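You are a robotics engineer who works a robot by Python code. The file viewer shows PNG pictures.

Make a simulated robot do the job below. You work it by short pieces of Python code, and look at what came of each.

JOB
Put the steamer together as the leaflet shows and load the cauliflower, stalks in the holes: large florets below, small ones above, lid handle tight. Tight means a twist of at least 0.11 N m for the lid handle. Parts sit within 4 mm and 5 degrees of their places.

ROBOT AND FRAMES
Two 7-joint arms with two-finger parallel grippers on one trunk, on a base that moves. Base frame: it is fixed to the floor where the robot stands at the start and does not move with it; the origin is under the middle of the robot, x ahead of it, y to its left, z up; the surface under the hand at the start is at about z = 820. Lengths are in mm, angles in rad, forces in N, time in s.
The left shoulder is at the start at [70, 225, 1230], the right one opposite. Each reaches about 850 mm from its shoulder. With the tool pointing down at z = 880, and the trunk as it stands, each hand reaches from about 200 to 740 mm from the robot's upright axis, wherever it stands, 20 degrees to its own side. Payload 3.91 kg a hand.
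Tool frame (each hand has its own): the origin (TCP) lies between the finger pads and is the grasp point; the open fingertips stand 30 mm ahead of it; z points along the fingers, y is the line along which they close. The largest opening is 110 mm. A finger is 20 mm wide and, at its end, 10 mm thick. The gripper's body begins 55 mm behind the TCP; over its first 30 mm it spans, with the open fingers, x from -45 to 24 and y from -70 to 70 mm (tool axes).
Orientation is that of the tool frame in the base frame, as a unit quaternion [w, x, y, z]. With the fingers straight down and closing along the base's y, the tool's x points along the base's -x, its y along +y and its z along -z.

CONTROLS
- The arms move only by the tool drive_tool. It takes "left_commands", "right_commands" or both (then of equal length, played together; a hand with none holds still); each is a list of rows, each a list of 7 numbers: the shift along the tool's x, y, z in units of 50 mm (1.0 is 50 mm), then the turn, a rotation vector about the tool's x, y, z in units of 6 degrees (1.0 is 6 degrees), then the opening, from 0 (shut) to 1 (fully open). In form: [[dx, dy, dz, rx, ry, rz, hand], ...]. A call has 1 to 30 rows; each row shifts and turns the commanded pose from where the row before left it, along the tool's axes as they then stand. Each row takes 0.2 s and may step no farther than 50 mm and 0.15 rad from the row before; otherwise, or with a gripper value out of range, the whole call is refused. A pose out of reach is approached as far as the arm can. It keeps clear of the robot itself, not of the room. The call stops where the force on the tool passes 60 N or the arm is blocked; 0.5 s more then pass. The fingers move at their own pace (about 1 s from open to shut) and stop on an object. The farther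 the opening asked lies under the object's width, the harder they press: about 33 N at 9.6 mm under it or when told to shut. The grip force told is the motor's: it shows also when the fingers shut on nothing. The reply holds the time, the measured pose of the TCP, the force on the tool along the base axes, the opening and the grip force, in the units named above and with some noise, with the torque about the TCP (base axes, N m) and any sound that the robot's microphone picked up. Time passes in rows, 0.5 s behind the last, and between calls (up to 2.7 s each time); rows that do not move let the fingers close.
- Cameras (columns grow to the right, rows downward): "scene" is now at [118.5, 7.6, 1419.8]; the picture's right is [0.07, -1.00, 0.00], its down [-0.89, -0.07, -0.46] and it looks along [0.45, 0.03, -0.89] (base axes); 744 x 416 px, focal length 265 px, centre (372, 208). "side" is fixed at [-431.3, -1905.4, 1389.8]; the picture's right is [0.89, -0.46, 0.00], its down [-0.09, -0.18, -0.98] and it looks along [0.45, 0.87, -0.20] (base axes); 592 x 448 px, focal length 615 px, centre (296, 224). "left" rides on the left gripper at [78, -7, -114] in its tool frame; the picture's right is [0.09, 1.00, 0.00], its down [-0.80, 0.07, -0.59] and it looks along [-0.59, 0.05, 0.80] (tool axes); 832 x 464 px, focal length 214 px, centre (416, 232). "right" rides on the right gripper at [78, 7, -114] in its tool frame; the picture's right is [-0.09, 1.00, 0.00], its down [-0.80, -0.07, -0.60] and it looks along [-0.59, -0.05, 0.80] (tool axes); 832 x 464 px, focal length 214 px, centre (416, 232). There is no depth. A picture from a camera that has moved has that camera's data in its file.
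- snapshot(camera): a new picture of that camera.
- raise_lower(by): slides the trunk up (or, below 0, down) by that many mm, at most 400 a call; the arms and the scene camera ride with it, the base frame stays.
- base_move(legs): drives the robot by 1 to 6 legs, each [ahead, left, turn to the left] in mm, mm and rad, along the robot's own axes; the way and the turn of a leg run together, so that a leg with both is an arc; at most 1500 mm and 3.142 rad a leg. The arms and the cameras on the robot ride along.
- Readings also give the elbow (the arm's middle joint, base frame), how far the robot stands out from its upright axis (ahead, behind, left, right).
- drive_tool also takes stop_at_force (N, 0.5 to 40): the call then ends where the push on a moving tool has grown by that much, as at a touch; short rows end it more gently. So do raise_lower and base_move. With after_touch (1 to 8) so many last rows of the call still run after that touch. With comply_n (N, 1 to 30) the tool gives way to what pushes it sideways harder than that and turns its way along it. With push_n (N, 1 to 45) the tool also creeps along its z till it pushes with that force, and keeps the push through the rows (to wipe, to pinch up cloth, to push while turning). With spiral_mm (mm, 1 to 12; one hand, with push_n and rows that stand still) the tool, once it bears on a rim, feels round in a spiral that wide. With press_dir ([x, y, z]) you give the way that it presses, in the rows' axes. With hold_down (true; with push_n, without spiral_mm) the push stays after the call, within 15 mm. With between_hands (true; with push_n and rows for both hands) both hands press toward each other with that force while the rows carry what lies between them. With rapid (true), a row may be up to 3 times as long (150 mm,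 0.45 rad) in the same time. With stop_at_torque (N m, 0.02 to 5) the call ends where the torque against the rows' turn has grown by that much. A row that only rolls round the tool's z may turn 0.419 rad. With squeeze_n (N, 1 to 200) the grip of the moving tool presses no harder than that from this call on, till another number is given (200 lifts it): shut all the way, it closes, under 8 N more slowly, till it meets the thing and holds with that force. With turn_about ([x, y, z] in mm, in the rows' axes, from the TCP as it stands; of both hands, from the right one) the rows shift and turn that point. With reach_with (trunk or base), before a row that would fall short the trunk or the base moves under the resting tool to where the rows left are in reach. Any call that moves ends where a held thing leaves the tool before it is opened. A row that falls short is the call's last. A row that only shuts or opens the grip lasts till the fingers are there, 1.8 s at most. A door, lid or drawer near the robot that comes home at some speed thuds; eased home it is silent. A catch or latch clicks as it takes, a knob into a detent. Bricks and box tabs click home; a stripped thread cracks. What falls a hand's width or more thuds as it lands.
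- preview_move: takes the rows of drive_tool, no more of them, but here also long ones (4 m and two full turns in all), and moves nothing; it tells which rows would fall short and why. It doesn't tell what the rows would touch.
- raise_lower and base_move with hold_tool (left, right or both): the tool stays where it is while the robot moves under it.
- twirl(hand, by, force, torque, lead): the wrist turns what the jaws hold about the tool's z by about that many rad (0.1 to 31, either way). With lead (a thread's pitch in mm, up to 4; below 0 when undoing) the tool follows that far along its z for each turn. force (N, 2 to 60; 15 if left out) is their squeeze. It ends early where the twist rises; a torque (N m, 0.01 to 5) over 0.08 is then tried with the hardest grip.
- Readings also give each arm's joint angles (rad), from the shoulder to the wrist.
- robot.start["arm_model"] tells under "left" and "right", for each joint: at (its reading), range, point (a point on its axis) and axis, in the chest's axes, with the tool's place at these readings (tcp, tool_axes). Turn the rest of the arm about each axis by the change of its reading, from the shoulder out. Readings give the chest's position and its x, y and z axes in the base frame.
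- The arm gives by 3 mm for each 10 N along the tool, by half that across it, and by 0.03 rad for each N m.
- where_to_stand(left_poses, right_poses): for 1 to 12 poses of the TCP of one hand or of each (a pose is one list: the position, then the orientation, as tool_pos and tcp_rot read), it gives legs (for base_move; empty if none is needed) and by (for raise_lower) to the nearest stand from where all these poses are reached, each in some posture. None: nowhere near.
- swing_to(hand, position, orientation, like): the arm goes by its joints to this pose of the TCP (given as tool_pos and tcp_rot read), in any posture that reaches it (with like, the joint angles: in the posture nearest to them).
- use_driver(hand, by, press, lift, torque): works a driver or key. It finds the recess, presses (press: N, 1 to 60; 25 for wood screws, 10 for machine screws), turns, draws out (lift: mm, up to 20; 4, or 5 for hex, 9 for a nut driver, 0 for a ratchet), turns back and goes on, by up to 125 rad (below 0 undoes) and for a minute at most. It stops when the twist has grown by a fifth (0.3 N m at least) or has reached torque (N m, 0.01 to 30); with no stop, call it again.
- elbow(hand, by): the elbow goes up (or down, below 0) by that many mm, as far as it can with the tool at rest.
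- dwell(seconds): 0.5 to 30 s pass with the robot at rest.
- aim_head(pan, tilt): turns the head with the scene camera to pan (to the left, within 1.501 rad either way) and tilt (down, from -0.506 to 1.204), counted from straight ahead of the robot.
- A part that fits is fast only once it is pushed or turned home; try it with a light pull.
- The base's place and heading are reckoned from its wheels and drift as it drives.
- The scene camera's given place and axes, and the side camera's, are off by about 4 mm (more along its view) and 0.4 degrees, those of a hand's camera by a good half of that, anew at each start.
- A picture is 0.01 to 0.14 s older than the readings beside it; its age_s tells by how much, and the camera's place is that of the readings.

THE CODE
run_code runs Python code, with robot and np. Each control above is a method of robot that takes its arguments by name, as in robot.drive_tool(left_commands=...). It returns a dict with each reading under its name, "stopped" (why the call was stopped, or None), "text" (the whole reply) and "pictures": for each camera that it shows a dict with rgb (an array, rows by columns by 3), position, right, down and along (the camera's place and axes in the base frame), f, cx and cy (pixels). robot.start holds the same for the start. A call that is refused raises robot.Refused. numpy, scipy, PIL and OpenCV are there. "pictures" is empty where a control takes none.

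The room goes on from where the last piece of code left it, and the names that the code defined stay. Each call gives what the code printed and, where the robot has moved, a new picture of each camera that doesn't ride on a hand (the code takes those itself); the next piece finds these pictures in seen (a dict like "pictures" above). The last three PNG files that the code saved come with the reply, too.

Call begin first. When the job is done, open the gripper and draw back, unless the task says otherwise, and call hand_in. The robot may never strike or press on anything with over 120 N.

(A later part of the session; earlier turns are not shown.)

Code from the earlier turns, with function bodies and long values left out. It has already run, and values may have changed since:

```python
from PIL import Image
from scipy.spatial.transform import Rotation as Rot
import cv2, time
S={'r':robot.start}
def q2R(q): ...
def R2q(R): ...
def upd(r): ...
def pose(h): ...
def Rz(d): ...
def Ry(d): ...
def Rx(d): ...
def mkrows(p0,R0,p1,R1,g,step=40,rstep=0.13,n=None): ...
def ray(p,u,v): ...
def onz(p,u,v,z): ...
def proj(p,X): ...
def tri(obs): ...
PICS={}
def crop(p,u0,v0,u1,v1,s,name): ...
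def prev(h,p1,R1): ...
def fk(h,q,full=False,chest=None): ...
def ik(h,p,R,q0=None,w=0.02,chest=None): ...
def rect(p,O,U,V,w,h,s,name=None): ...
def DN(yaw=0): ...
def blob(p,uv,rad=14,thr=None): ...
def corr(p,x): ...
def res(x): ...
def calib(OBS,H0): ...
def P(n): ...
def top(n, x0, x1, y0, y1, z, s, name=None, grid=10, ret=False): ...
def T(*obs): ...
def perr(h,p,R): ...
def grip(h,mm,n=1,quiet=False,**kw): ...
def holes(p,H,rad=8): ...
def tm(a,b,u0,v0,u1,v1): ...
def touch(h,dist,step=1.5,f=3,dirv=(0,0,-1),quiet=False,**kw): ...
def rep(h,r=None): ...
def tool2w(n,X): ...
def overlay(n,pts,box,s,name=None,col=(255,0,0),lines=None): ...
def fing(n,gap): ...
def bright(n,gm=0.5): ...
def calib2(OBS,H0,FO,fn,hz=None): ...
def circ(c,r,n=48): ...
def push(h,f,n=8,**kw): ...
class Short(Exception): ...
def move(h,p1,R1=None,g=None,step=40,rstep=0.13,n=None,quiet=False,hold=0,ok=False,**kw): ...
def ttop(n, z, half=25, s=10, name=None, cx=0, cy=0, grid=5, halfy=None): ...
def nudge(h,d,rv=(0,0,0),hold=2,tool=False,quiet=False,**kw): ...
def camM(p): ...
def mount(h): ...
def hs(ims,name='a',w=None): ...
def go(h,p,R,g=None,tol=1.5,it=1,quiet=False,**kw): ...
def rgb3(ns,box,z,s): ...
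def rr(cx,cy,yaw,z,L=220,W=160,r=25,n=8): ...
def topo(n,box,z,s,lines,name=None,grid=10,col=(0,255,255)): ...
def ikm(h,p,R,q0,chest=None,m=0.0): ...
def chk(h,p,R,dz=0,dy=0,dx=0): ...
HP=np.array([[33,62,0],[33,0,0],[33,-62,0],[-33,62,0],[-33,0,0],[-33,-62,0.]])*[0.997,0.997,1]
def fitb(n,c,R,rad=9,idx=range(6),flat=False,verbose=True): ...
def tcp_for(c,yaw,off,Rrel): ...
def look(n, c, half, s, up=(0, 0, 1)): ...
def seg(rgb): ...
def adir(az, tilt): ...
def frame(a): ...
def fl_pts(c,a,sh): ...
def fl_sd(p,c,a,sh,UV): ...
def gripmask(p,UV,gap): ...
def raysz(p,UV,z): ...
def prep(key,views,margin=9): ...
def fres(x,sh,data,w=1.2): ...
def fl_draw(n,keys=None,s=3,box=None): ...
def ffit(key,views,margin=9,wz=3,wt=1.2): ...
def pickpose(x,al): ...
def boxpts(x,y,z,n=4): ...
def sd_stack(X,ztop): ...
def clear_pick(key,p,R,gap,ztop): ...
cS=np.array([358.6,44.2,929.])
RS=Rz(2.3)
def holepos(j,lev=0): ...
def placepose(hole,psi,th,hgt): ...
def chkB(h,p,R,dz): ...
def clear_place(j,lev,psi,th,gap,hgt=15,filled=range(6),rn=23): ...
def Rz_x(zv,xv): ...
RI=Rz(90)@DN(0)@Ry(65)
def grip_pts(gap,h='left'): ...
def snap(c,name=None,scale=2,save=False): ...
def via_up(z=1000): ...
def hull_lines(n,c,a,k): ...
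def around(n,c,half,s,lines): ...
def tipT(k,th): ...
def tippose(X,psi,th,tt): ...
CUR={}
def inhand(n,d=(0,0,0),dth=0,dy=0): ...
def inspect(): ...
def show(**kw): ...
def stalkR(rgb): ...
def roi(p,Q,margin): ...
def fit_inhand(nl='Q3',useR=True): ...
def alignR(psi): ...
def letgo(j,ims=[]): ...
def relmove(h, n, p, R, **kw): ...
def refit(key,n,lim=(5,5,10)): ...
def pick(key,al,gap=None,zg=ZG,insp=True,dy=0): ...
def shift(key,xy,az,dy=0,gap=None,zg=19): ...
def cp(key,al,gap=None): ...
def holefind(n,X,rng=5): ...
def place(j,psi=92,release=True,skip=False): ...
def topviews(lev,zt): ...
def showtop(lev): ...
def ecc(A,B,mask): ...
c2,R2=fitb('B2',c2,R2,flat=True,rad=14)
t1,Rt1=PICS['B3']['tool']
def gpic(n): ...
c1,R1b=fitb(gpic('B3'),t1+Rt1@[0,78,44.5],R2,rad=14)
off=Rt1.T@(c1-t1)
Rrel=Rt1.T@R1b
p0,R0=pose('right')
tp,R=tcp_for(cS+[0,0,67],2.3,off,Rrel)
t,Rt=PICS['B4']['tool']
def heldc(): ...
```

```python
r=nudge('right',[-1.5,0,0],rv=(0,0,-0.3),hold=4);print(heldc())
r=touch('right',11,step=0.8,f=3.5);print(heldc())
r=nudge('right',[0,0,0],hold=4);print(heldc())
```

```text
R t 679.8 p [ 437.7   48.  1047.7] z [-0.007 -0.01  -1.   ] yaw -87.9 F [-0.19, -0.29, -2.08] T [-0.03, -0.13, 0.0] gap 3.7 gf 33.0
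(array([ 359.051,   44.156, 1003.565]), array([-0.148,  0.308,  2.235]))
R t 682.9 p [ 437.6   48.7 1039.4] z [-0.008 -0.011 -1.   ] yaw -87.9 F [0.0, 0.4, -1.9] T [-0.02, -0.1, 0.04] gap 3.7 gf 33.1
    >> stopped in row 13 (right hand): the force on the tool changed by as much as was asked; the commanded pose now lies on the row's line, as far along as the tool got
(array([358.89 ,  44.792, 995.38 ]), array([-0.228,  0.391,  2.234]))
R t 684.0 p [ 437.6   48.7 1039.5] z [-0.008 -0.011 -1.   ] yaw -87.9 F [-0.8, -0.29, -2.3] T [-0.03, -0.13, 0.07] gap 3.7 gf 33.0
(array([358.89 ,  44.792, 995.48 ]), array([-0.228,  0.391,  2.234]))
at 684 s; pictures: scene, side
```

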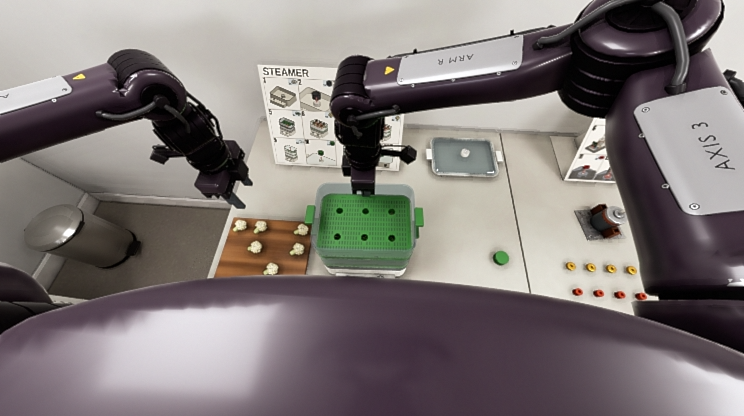

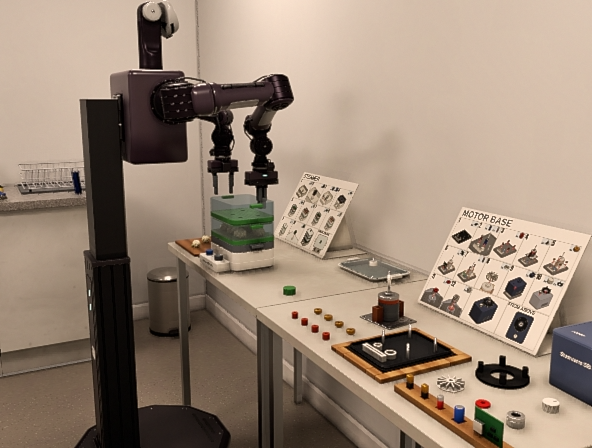

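```python
r=nudge('right',[0,0,-1.0],hold=4)
grip('right',26,n=2)
p0,R0=pose('right')
move('right',p0+[0,0,30],R0,step=8,quiet=True,stop_at_force=4)
move('right',p0+[0,0,70],R0,step=20,quiet=True,hold=3)
snap('right','B5',save=True)
c5,R5=fitb(gpic('B5'),cS+[0,0,67],RS,rad=10)
snap('side','sd');Image.fromarray(look('sd',cS+[0,0,20],(170,130),3.5)).save('a.png')
```

```text
R t 685.1 p [ 435.8   48.9 1037.9] z [-0.008 -0.006 -1.   ] yaw -87.8 F [-1.1, -0.72, -0.32] T [0.09, -0.08, 0.07] gap 3.7 gf 32.9
R t 686.1 p [ 436.4   48.2 1037.9] z [ 0.    -0.008 -1.   ] yaw -87.7 F [-0.47, -0.41, 0.08] T [0.03, 0.01, 0.02] gap 25.7 gf 0.0
basket B5g [1, 2, 4, 5] [359.142  45.056 993.829] rpy [0.642 0.108 2.387] res 0.08
at 689 s; pictures: scene, side, B5.png, a.png
```

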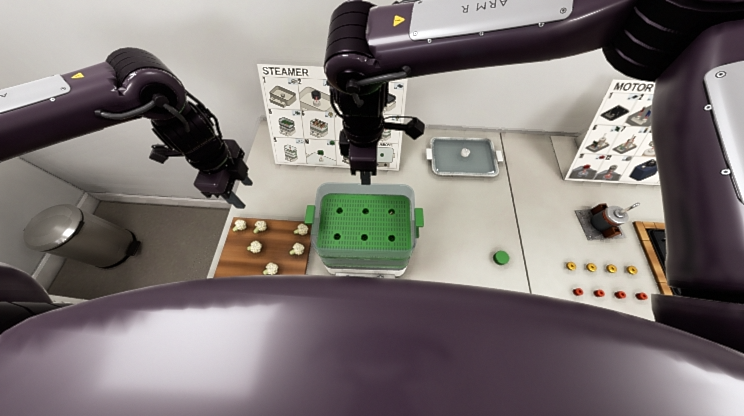

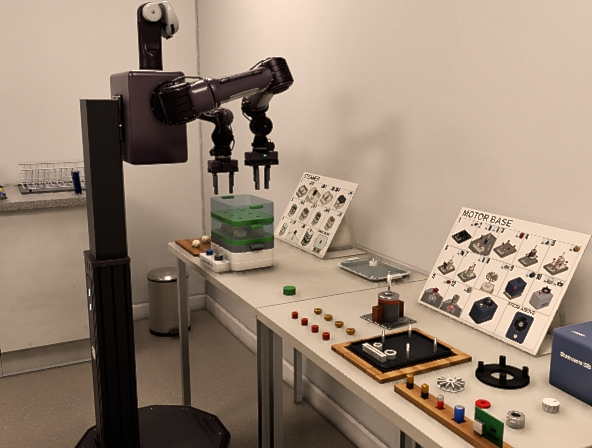

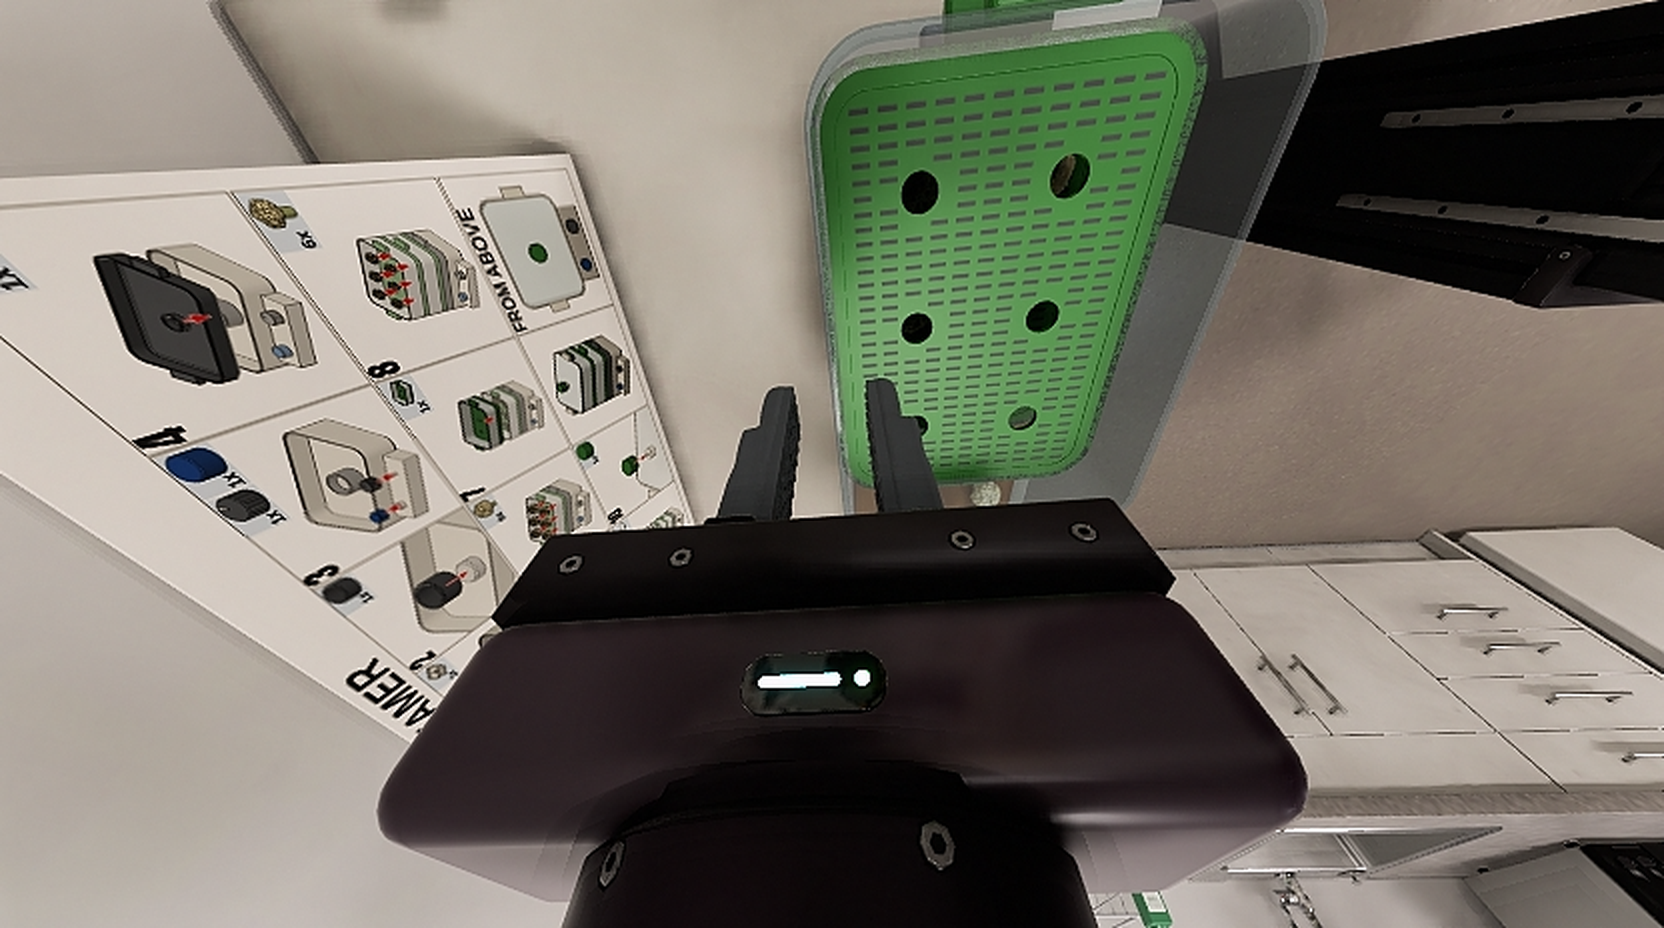

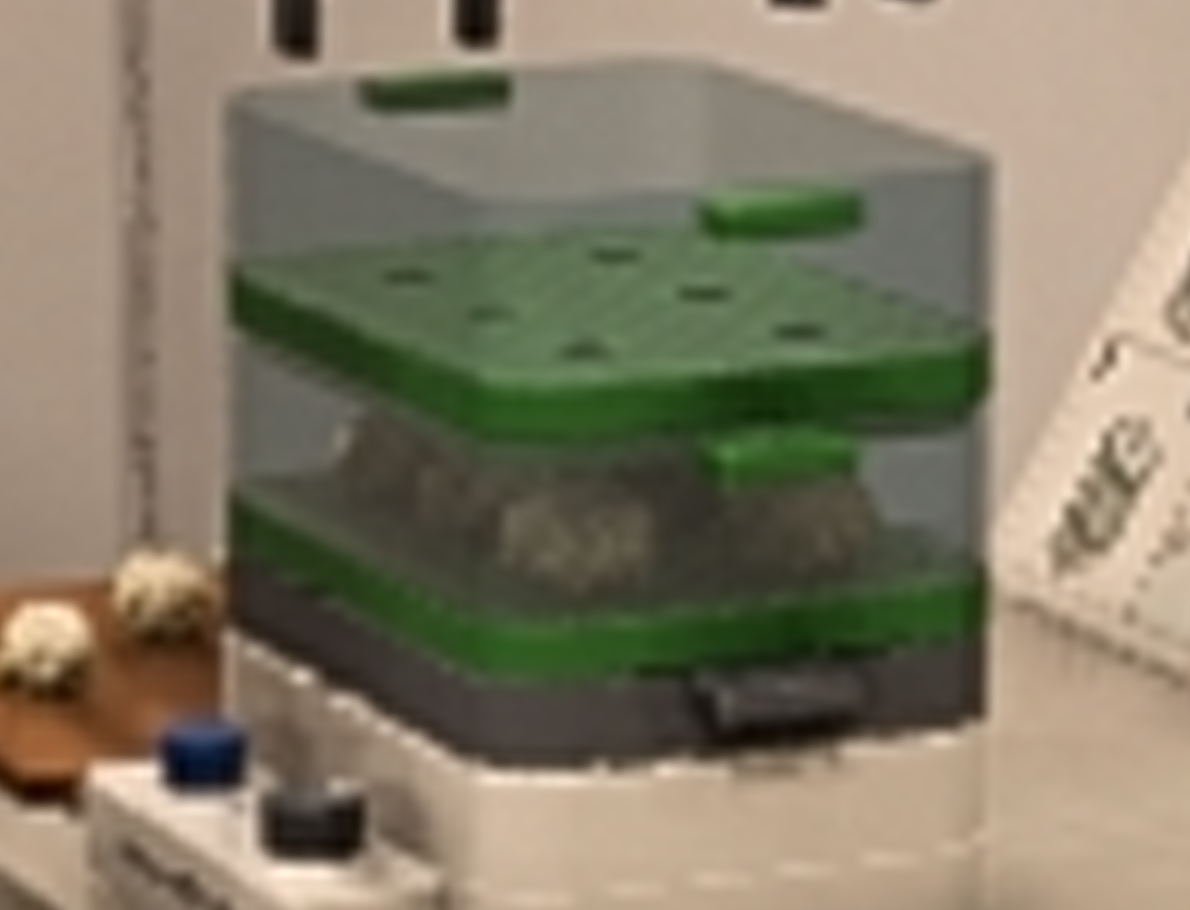

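```python
LEV=1
PITCH=65.5
def holepos(j,lev=0): return cS+RS@HP[j]+[0,0,PITCH*lev]
move('right',[540,-70,1115],DN(-20),quiet=True,g=0)
move('right',[550,-70,1060],Rz(45)@DN(0)@Ry(30),quiet=True)
move('right',[550,-35,985],RI,hold=2)
print([clear_place(j,1,92,28,41,hgt=11,rn=17) for j in range(6)])
pick((0,0),35,zg=22)
```

```text
R t 696.3 p [550.1 -32.7 981.8] z [-0.005  0.908 -0.419] yaw 90.3 F [0.17, 0.02, 0.21] T [-0.03, 0.03, 0.02] gap 0.0 gf 26.3
['4/14/-2', '8/14/-2', '8/14/-2', '4/14/-2', '8/14/-2', '8/14/-2']
refit [-0.2  0.9  0.3]
refit [-0.4 -0.2  0.1]
gap 30.5
inhand [ 0.3  0.2 -0.9  0.3 -0.  -0.2  0.1  0.1] tip [13.3  0.1 44.7] th 28.7
at 714 s; pictures: scene, side, a.png
```

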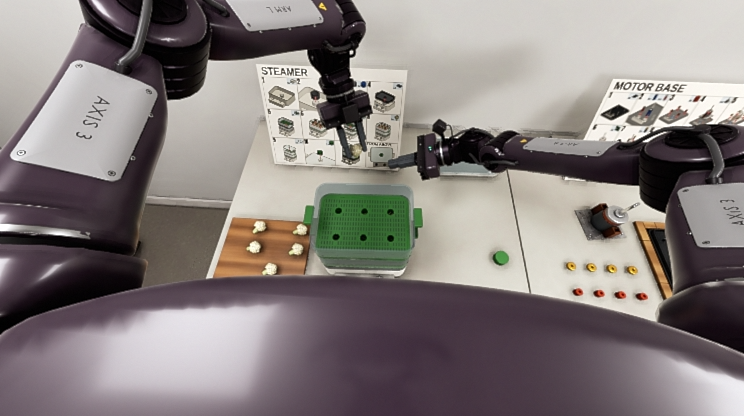

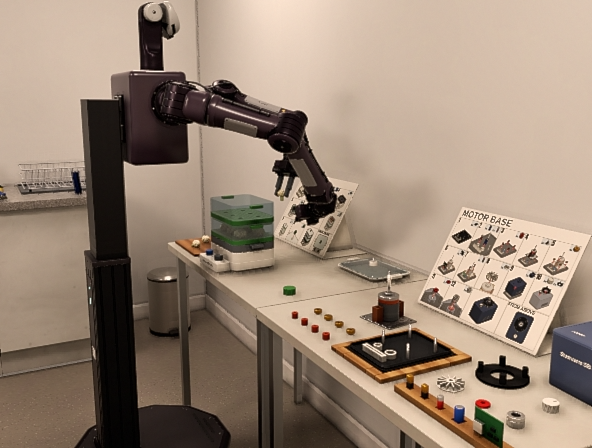

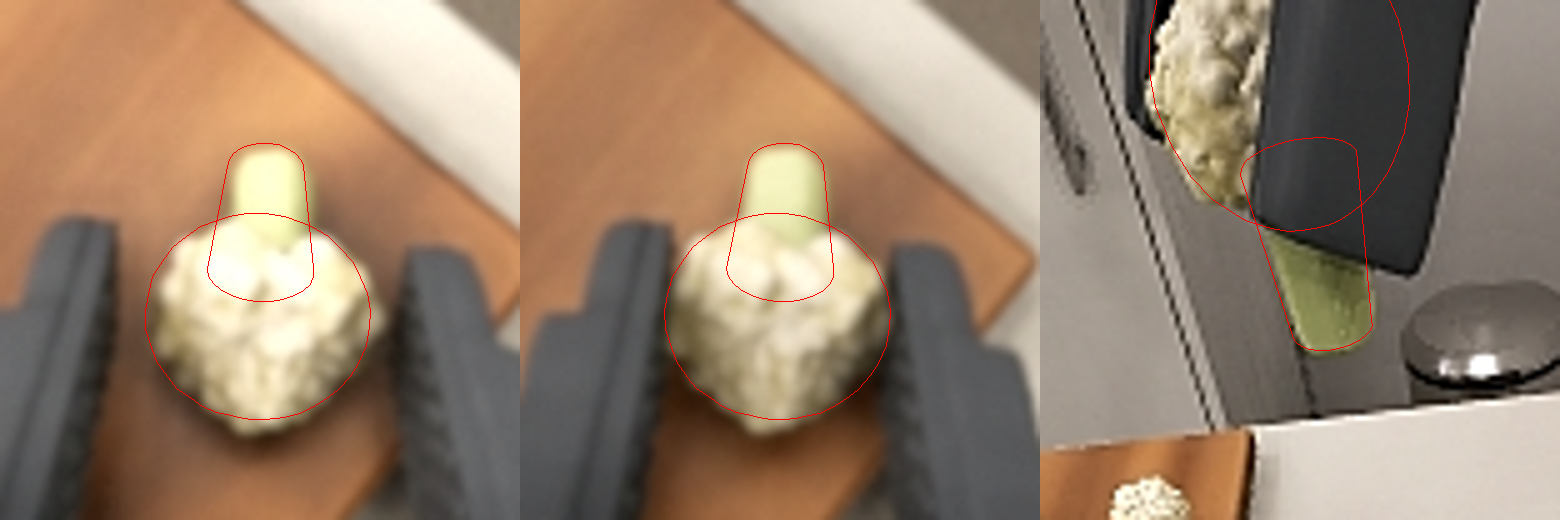

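```python
def hover(j,psi=92):
    tt=CUR['tt'];R=alignR(psi);H=holepos(j,LEV);p0,R0=pose('left');top_=H[2]+82
    if p0[0]>480:
        move('left',[p0[0]-10,p0[1]+50,max(p0[2]+20,top_+62)],R0,quiet=True)
    move('left',H+[0,0,85]-R@tt,R,quiet=True)
    go('left',H+[0,0,20]-R@tt,R,step=15,quiet=True)
hover(2);snap('left','Q6',save=True)
def holefind2(n,X,rng=5):
    p=P(n);s=4;hw=rng+13
    im=rect(p,X+[hw,hw,0],[0,-1,0],[-1,0,0],2*hw,2*hw,s).astype(np.float32)
    med=np.median(im.reshape(-1,3),0);d=np.linalg.norm(im-med,axis=2);d=np.minimum(d,np.percentile(d,83)).astype(np.float32)
    k=np.arange(-11*s,11*s+1)/s;r=np.hypot(*np.meshgrid(k,k));Tm=np.clip((8.3-r)/1.5+0.5,0,1).astype(np.float32);M=(r<=11).astype(np.float32)
    W=(Tm-(Tm*M).sum()/M.sum())*M;sc=cv2.matchTemplate(d,W,cv2.TM_CCORR);v,u=np.unravel_index(sc.argmax(),sc.shape)
    return X+[hw-(v/s+11),hw-(u/s+11),0]
Hs=[holefind2('Q6',holepos(j,1)) for j in range(6)]
for j in range(6): print(j,Hs[j]-holepos(j,1),holefind('Q6',holepos(j,1))-holepos(j,1))
topo('Q6',(300,420,-45,135),994.5,6,[circ(h,8.4) for h in Hs],'a',grid=0)
```

```text
0 [7. 7. 0.] [7. 7. 0.]
1 [ 0.75 -0.75  0.  ] [ 0.5  -0.25  0.  ]
2 [0.75 0.75 0.  ] [ 0.75 -0.25  0.  ]
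3 [7. 7. 0.] [7. 7. 0.]
4 [ 0.   -0.75  0.  ] [ 0.25 -0.5   0.  ]
5 [ 0.75 -0.25  0.  ] [0.75 0.   0.  ]
at 721 s; pictures: scene, side, Q6.png, a.png
```

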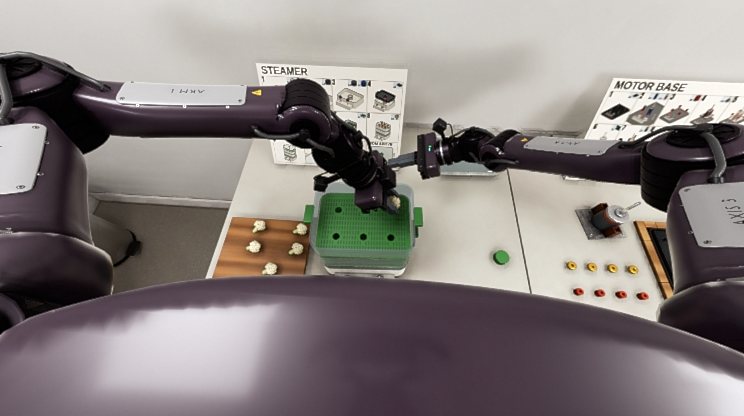

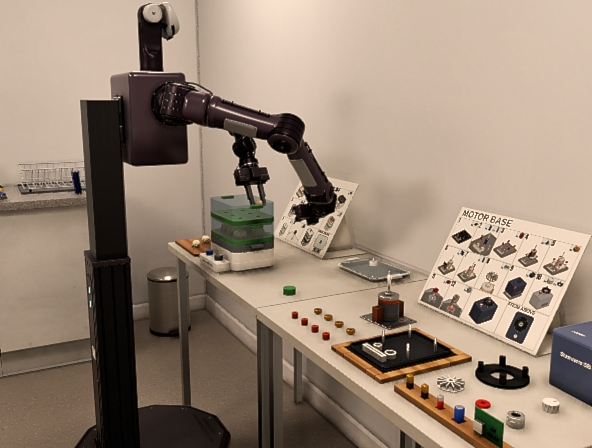

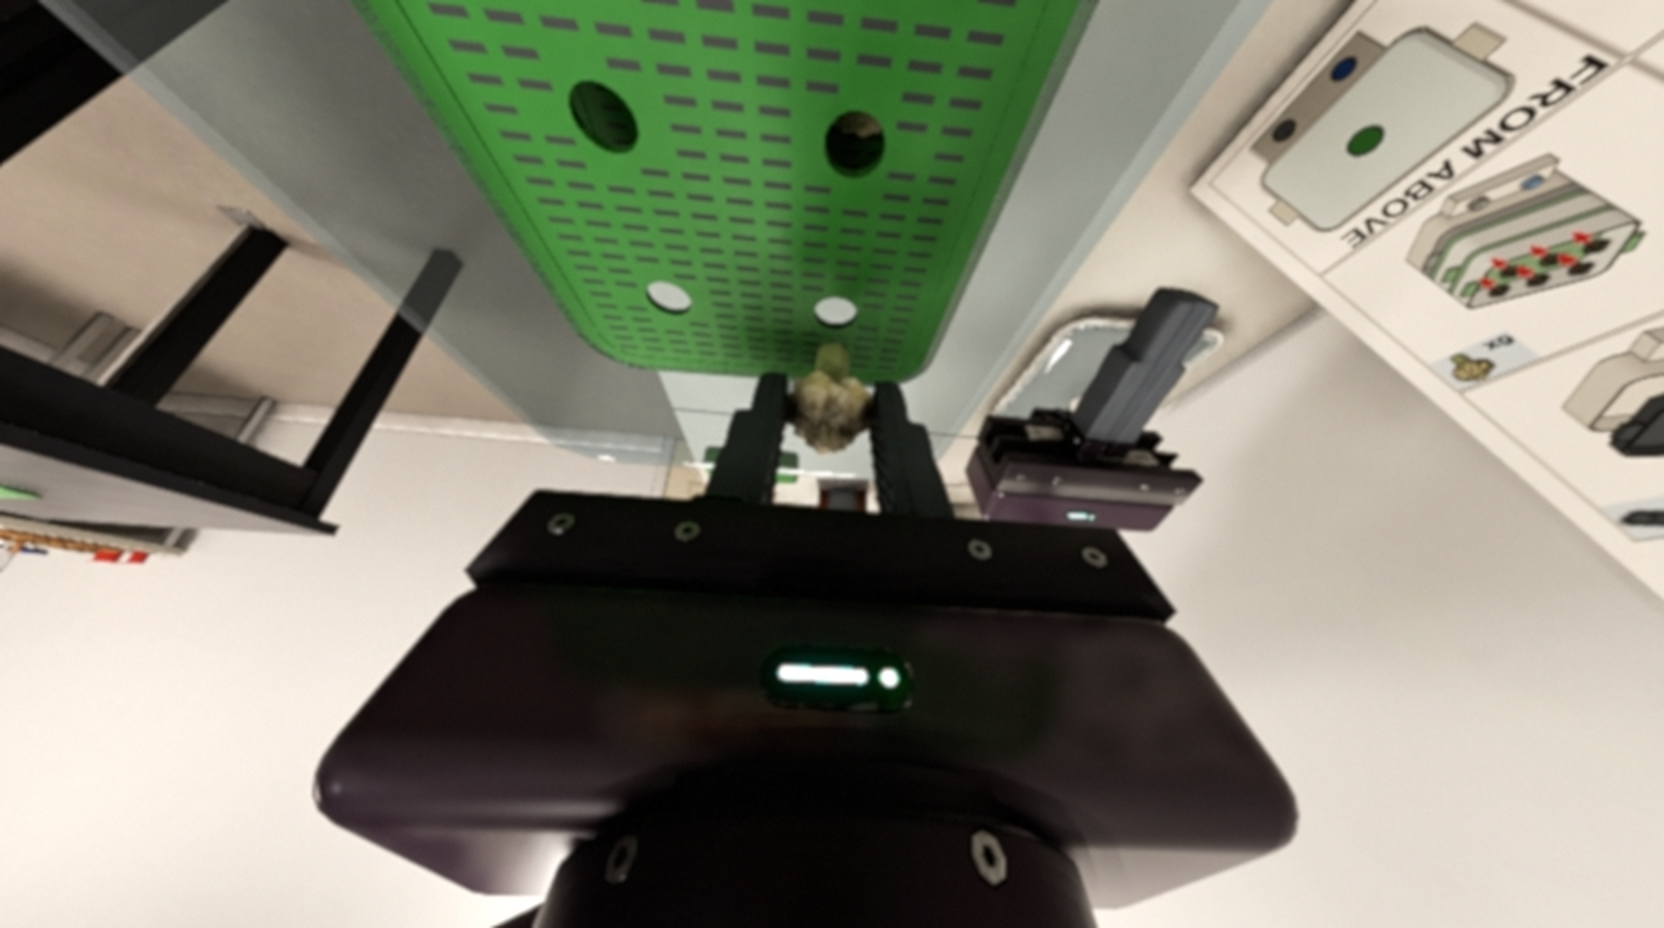

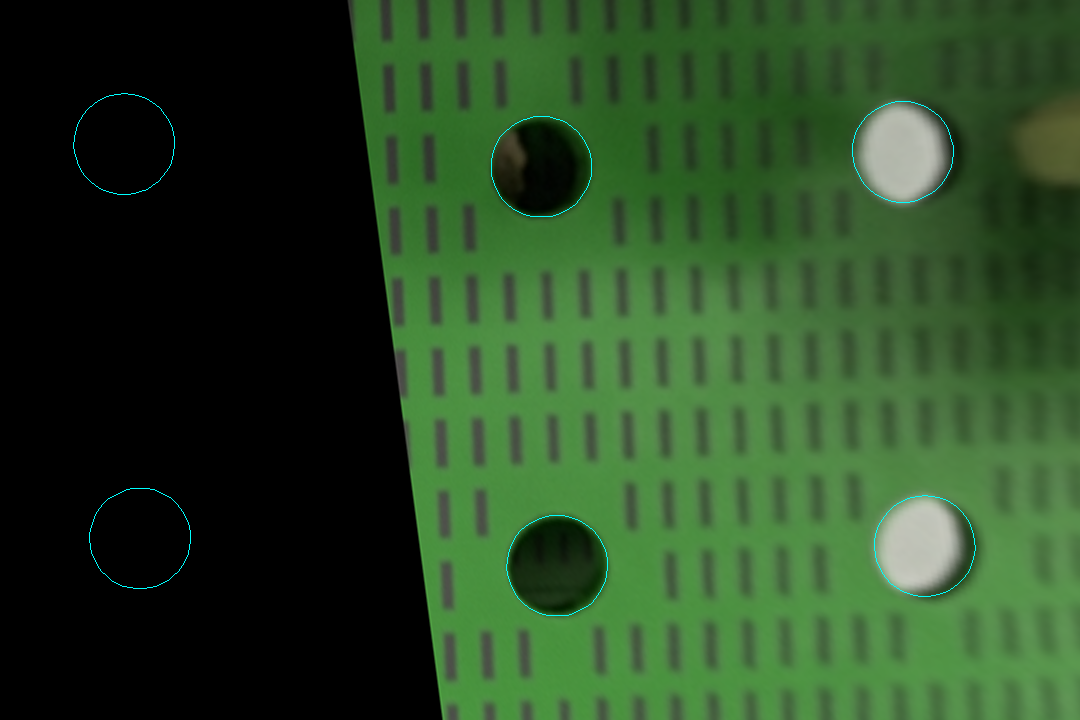

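```python
def place2(j,psi=92,release=True,skip=False):
    tt=CUR['tt'];H=holepos(j,LEV)
    if not skip: hover(j,psi)
    for it in range(3):
        snap('left','Q6');Hh=holefind('Q6',H)
        if np.abs(Hh-H).max()>4: raise Short('hole not found near its place %s'%(Hh-H))
        t,Rt=PICS['Q6']['tool'];e=t+Rt@tt-Hh;print('hole',(Hh-H).round(1),'tip-hole',e.round(1))
        if np.abs(e[:2]).max()>6: raise Short('hole far off')
        if np.hypot(*e[:2])<1.0 or it==2: break
        nudge('left',[-0.8*e[0],-0.8*e[1],0],quiet=True)
    zoff=pose('left')[0][2]-e[2]
    nudge('left',[-0.6*e[0],-0.6*e[1],5-e[2]],quiet=True,hold=1)
    r=touch('left',26,step=1,f=2.5,quiet=True);depth=zoff-pose('left')[0][2]
    print('depth %.1f'%depth,'stop' if r['stopped'] else 'no stop',r['left_wrist_force'],'heard' if 'heard' in r['text'] else '')
    snap('left','Q7');ims=[overlay('Q6',[],(350,100,480,250),3,lines=[circ(Hh,8.4)]),overlay('Q7',[],(350,100,480,250),3)]
    if depth<10: hs(ims);raise Short('not deep enough')
    if release: letgo(j,ims)
place2(2,skip=True)
```

```text
hole [ 0.8 -0.2  0. ] tip-hole [-0.6 -0.6 19. ]
depth 11.8 stop [0.7, -0.4, 0.6]
at 729 s; pictures: scene, side, b.png
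```

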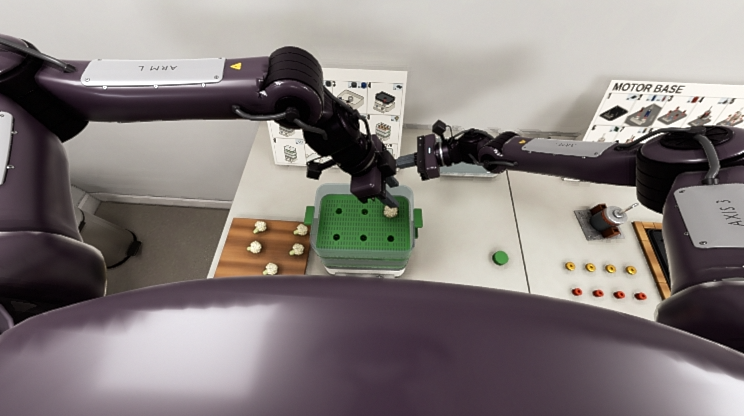

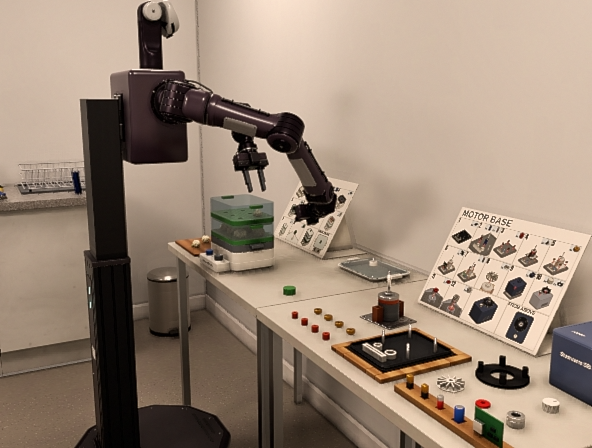

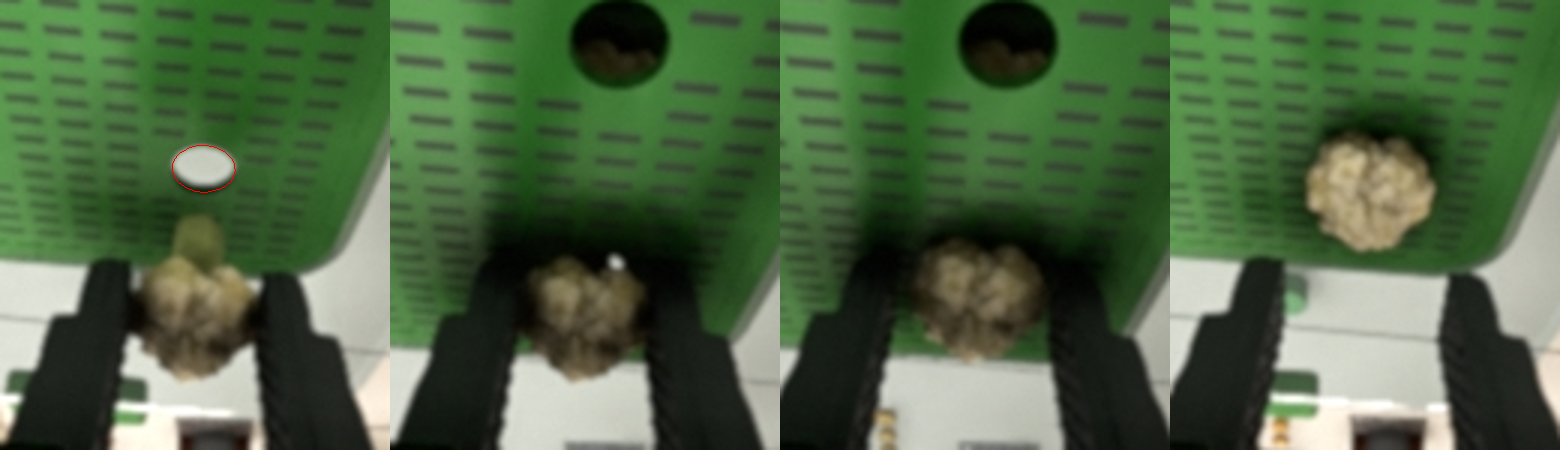

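```python
pick((0,1),35,zg=23)
place2(5)
```

```text
refit [-0.8 -0.1 -1. ]
refit [ 0.1  0.2 -0.3]
gap 30.5
inhand [ 1.8  0.1  0.2 -0.3 -0.1  0.1  0.  -0.2] tip [14.4  0.1 47.1] th 27.9
hole [ 0.2 -1.2  0. ] tip-hole [-0.4  1.7 21. ]
hole [ 0.2 -0.5  0. ] tip-hole [ 1.   1.  21.9]
hole [-0.8  0.2  0. ] tip-hole [ 0.3 -0.4 20.3]
depth 15.5 stop [0.6, -1.5, -0.4]
at 766 s; pictures: scene, side, a.png, b.png
```

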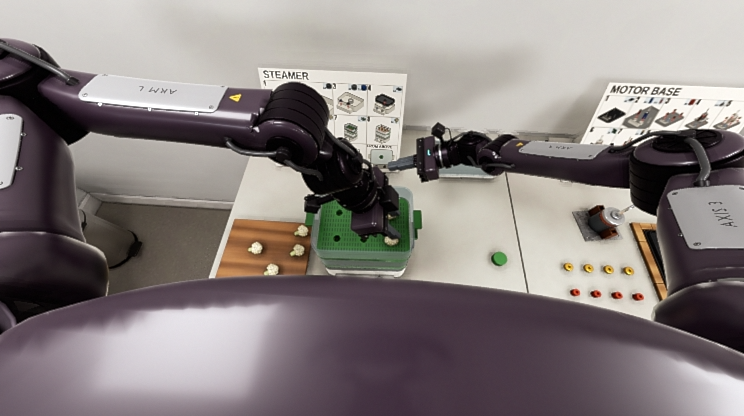

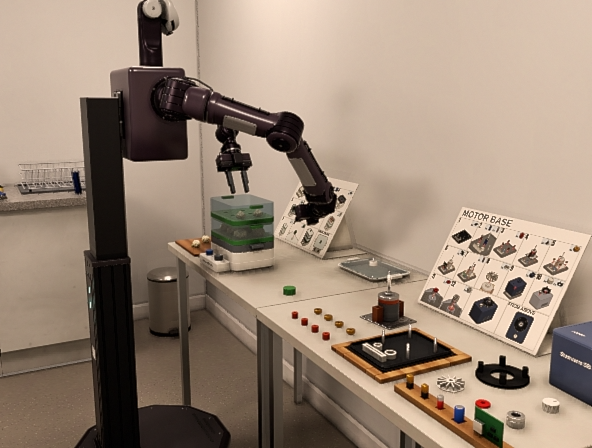

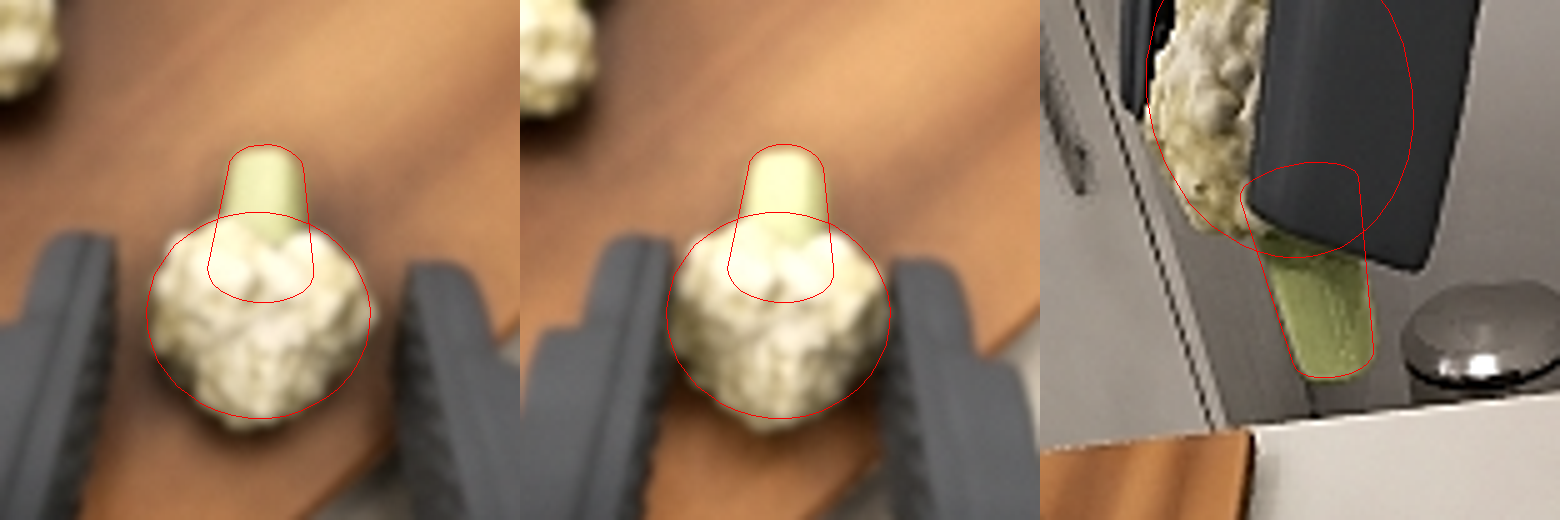

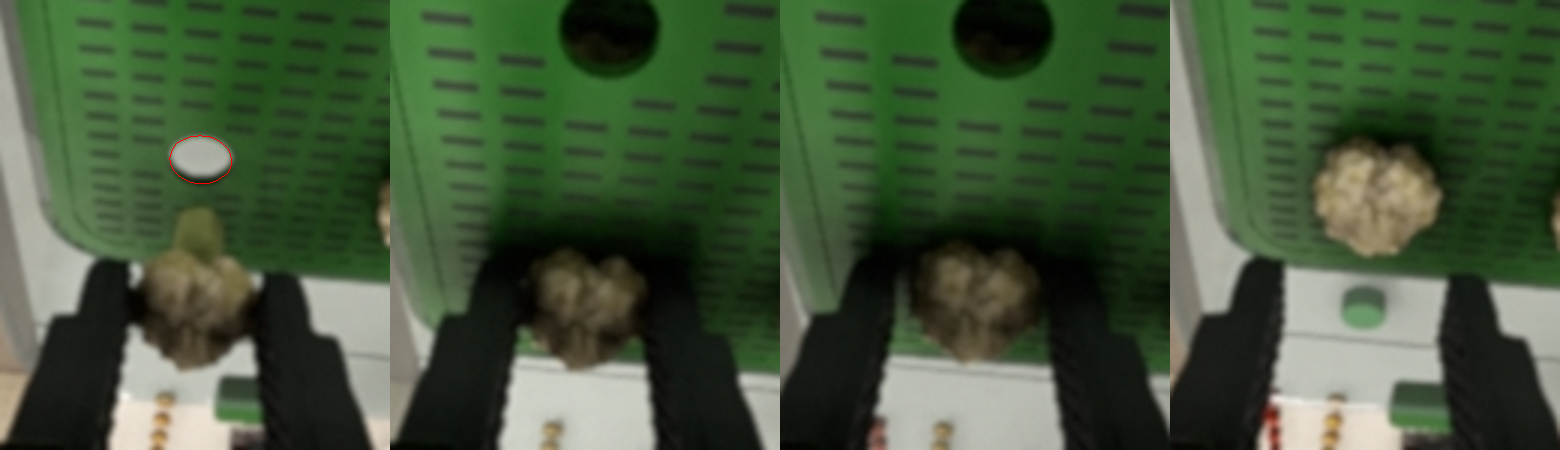

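```python
print(S['r']['chest position'],pose('right')[0])
shift((1,1),(365,398),122)
cp((1,1),35)
```

```text
[5.8, 0.3, 1387.8] [549.6 -33.8 980.2]
refit [-2.2 -0.6 -1.4]
refit [2.  0.6 2.8]
gap 30.5
set down dz -2.3 False
refit [ 1.5 -0.9  0.2]
refit [ 0.  -0.   0.1]
[364.6 396.2 846.  122.3  63.5]
(1, 1) {'stack': 71.7, 'neigh': 49.2, 'board': 2.1}
at 786 s; pictures: scene, side, b.png
```

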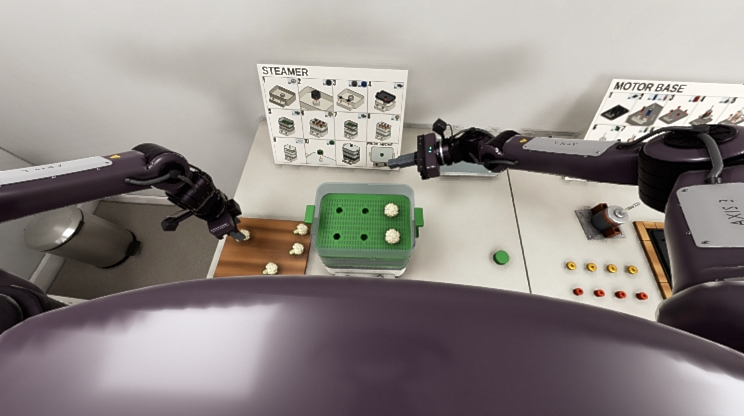

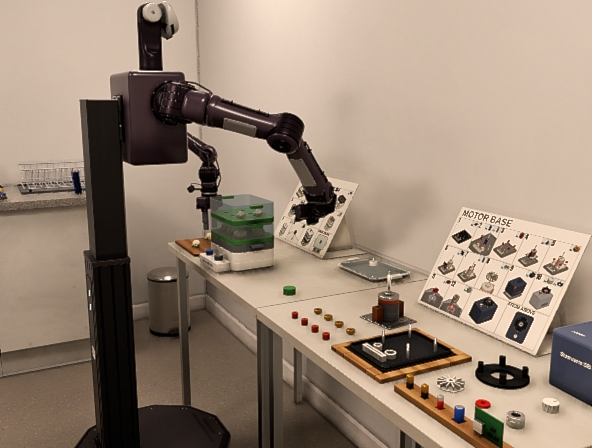

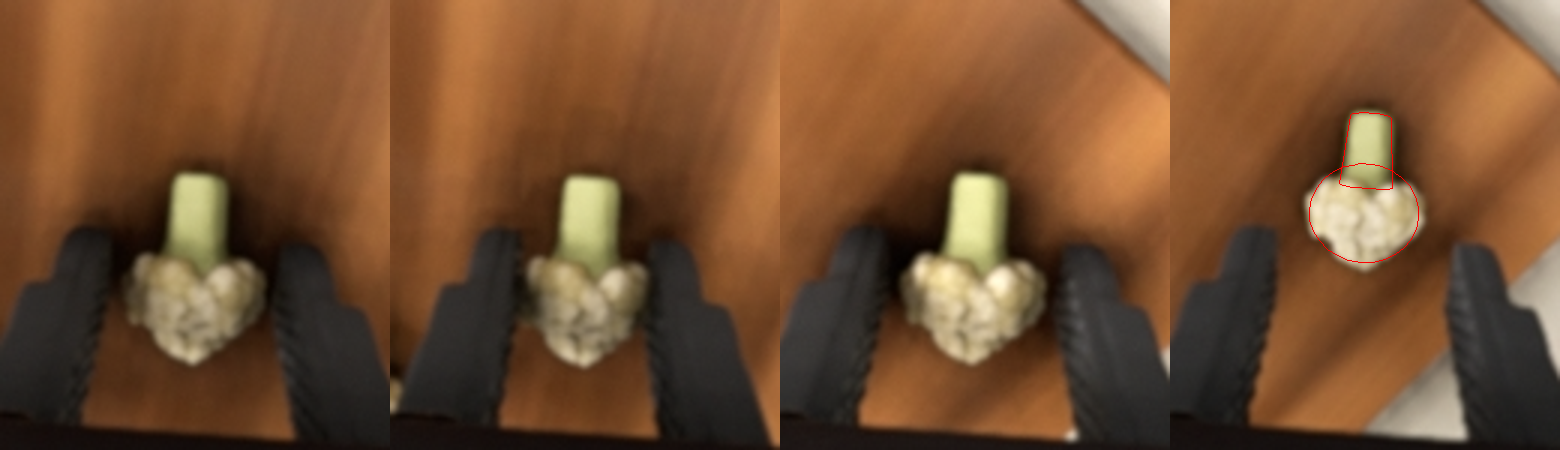

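```python
pick((1,1),35,zg=23)
place2(1)
```

```text
refit [-1.4  2.1 -0.3]
refit [-0.6 -0.2  0.6]
gap 30.6
inhand [ 1.3  0.  -0.8 -1.9 -0.2 -0.6  0.2  0.4] tip [13.4 -0.1 46.4] th 26.6
hole [ 0.2 -0.2  0. ] tip-hole [ 0.9  1.7 19.6]
hole [-0.2 -1.5  0. ] tip-hole [ 0.3  0.8 20.3]
depth 15.6 stop [0.0, 0.9, 0.5]
at 821 s; pictures: scene, side, a.png, b.png
```

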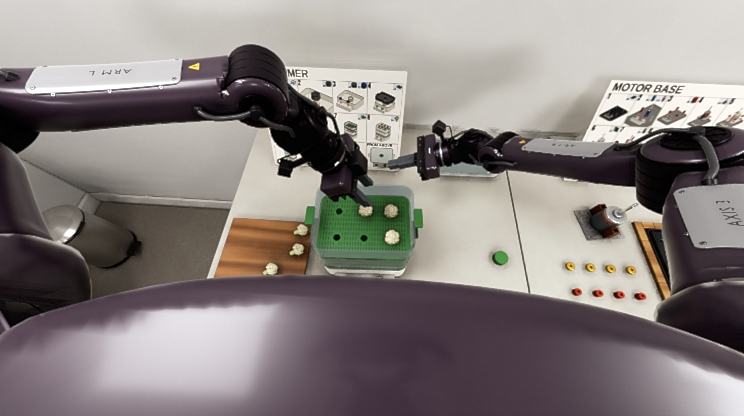

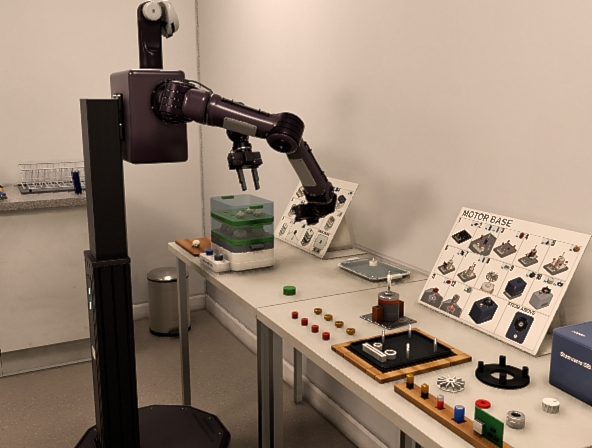

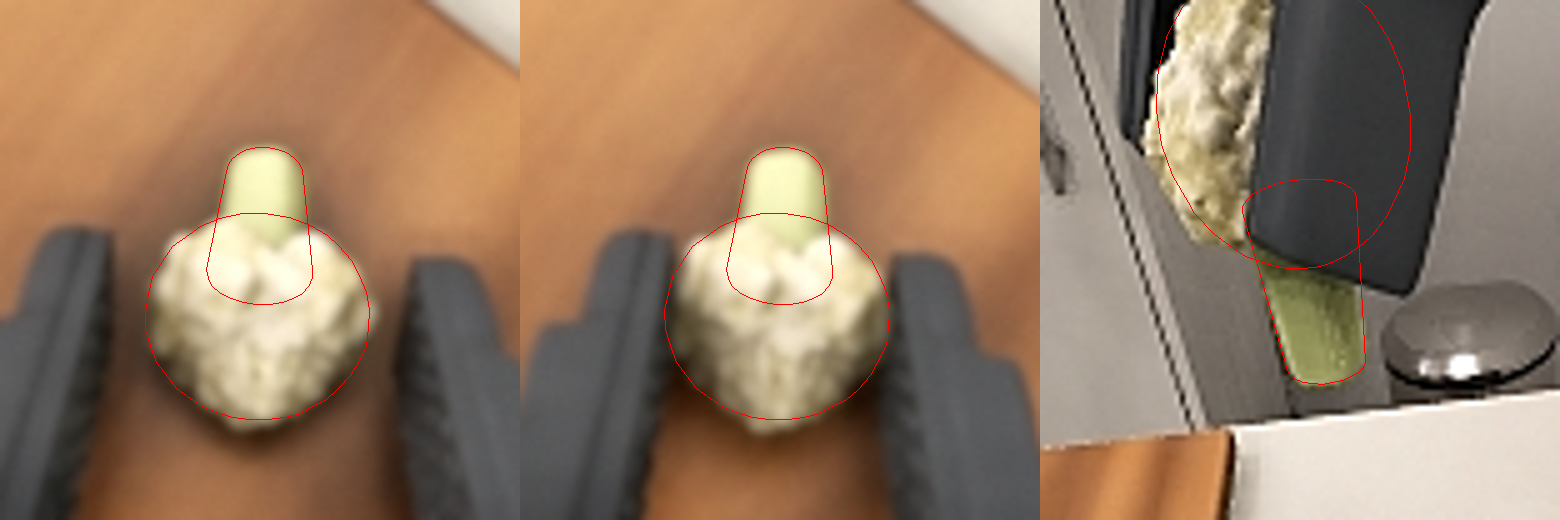

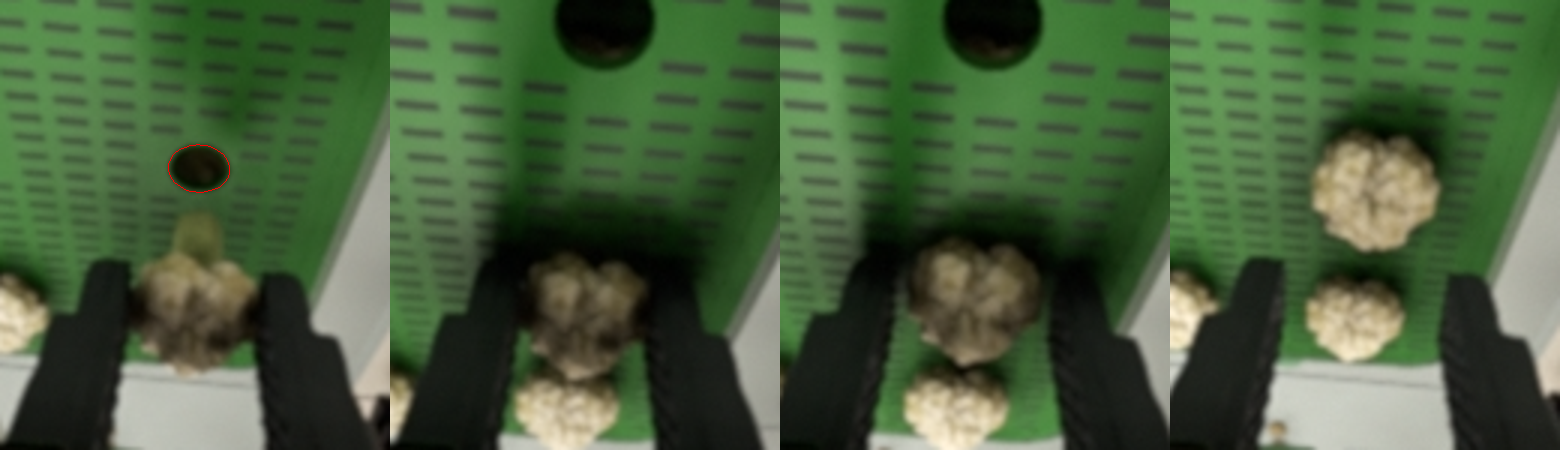

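```python
cp((2,2),0)
shift((2,2),(365,398),122)
cp((2,2),35)
```

```text
(2, 2) {'stack': 87.9, 'neigh': 52.0, 'board': 8.2}
refit [-1.4 -0.3  0.1]
refit [0.9 1.2 1.2]
gap 30.4
set down dz 0.9 False
refit [ 1.1 -0.1 -0. ]
refit [ 0. -0. -0.]
[364.2 398.8 846.  122.   63.5]
(2, 2) {'stack': 72.6, 'neigh': 51.3, 'board': 2.1}
at 842 s; pictures: scene, side, b.png
```

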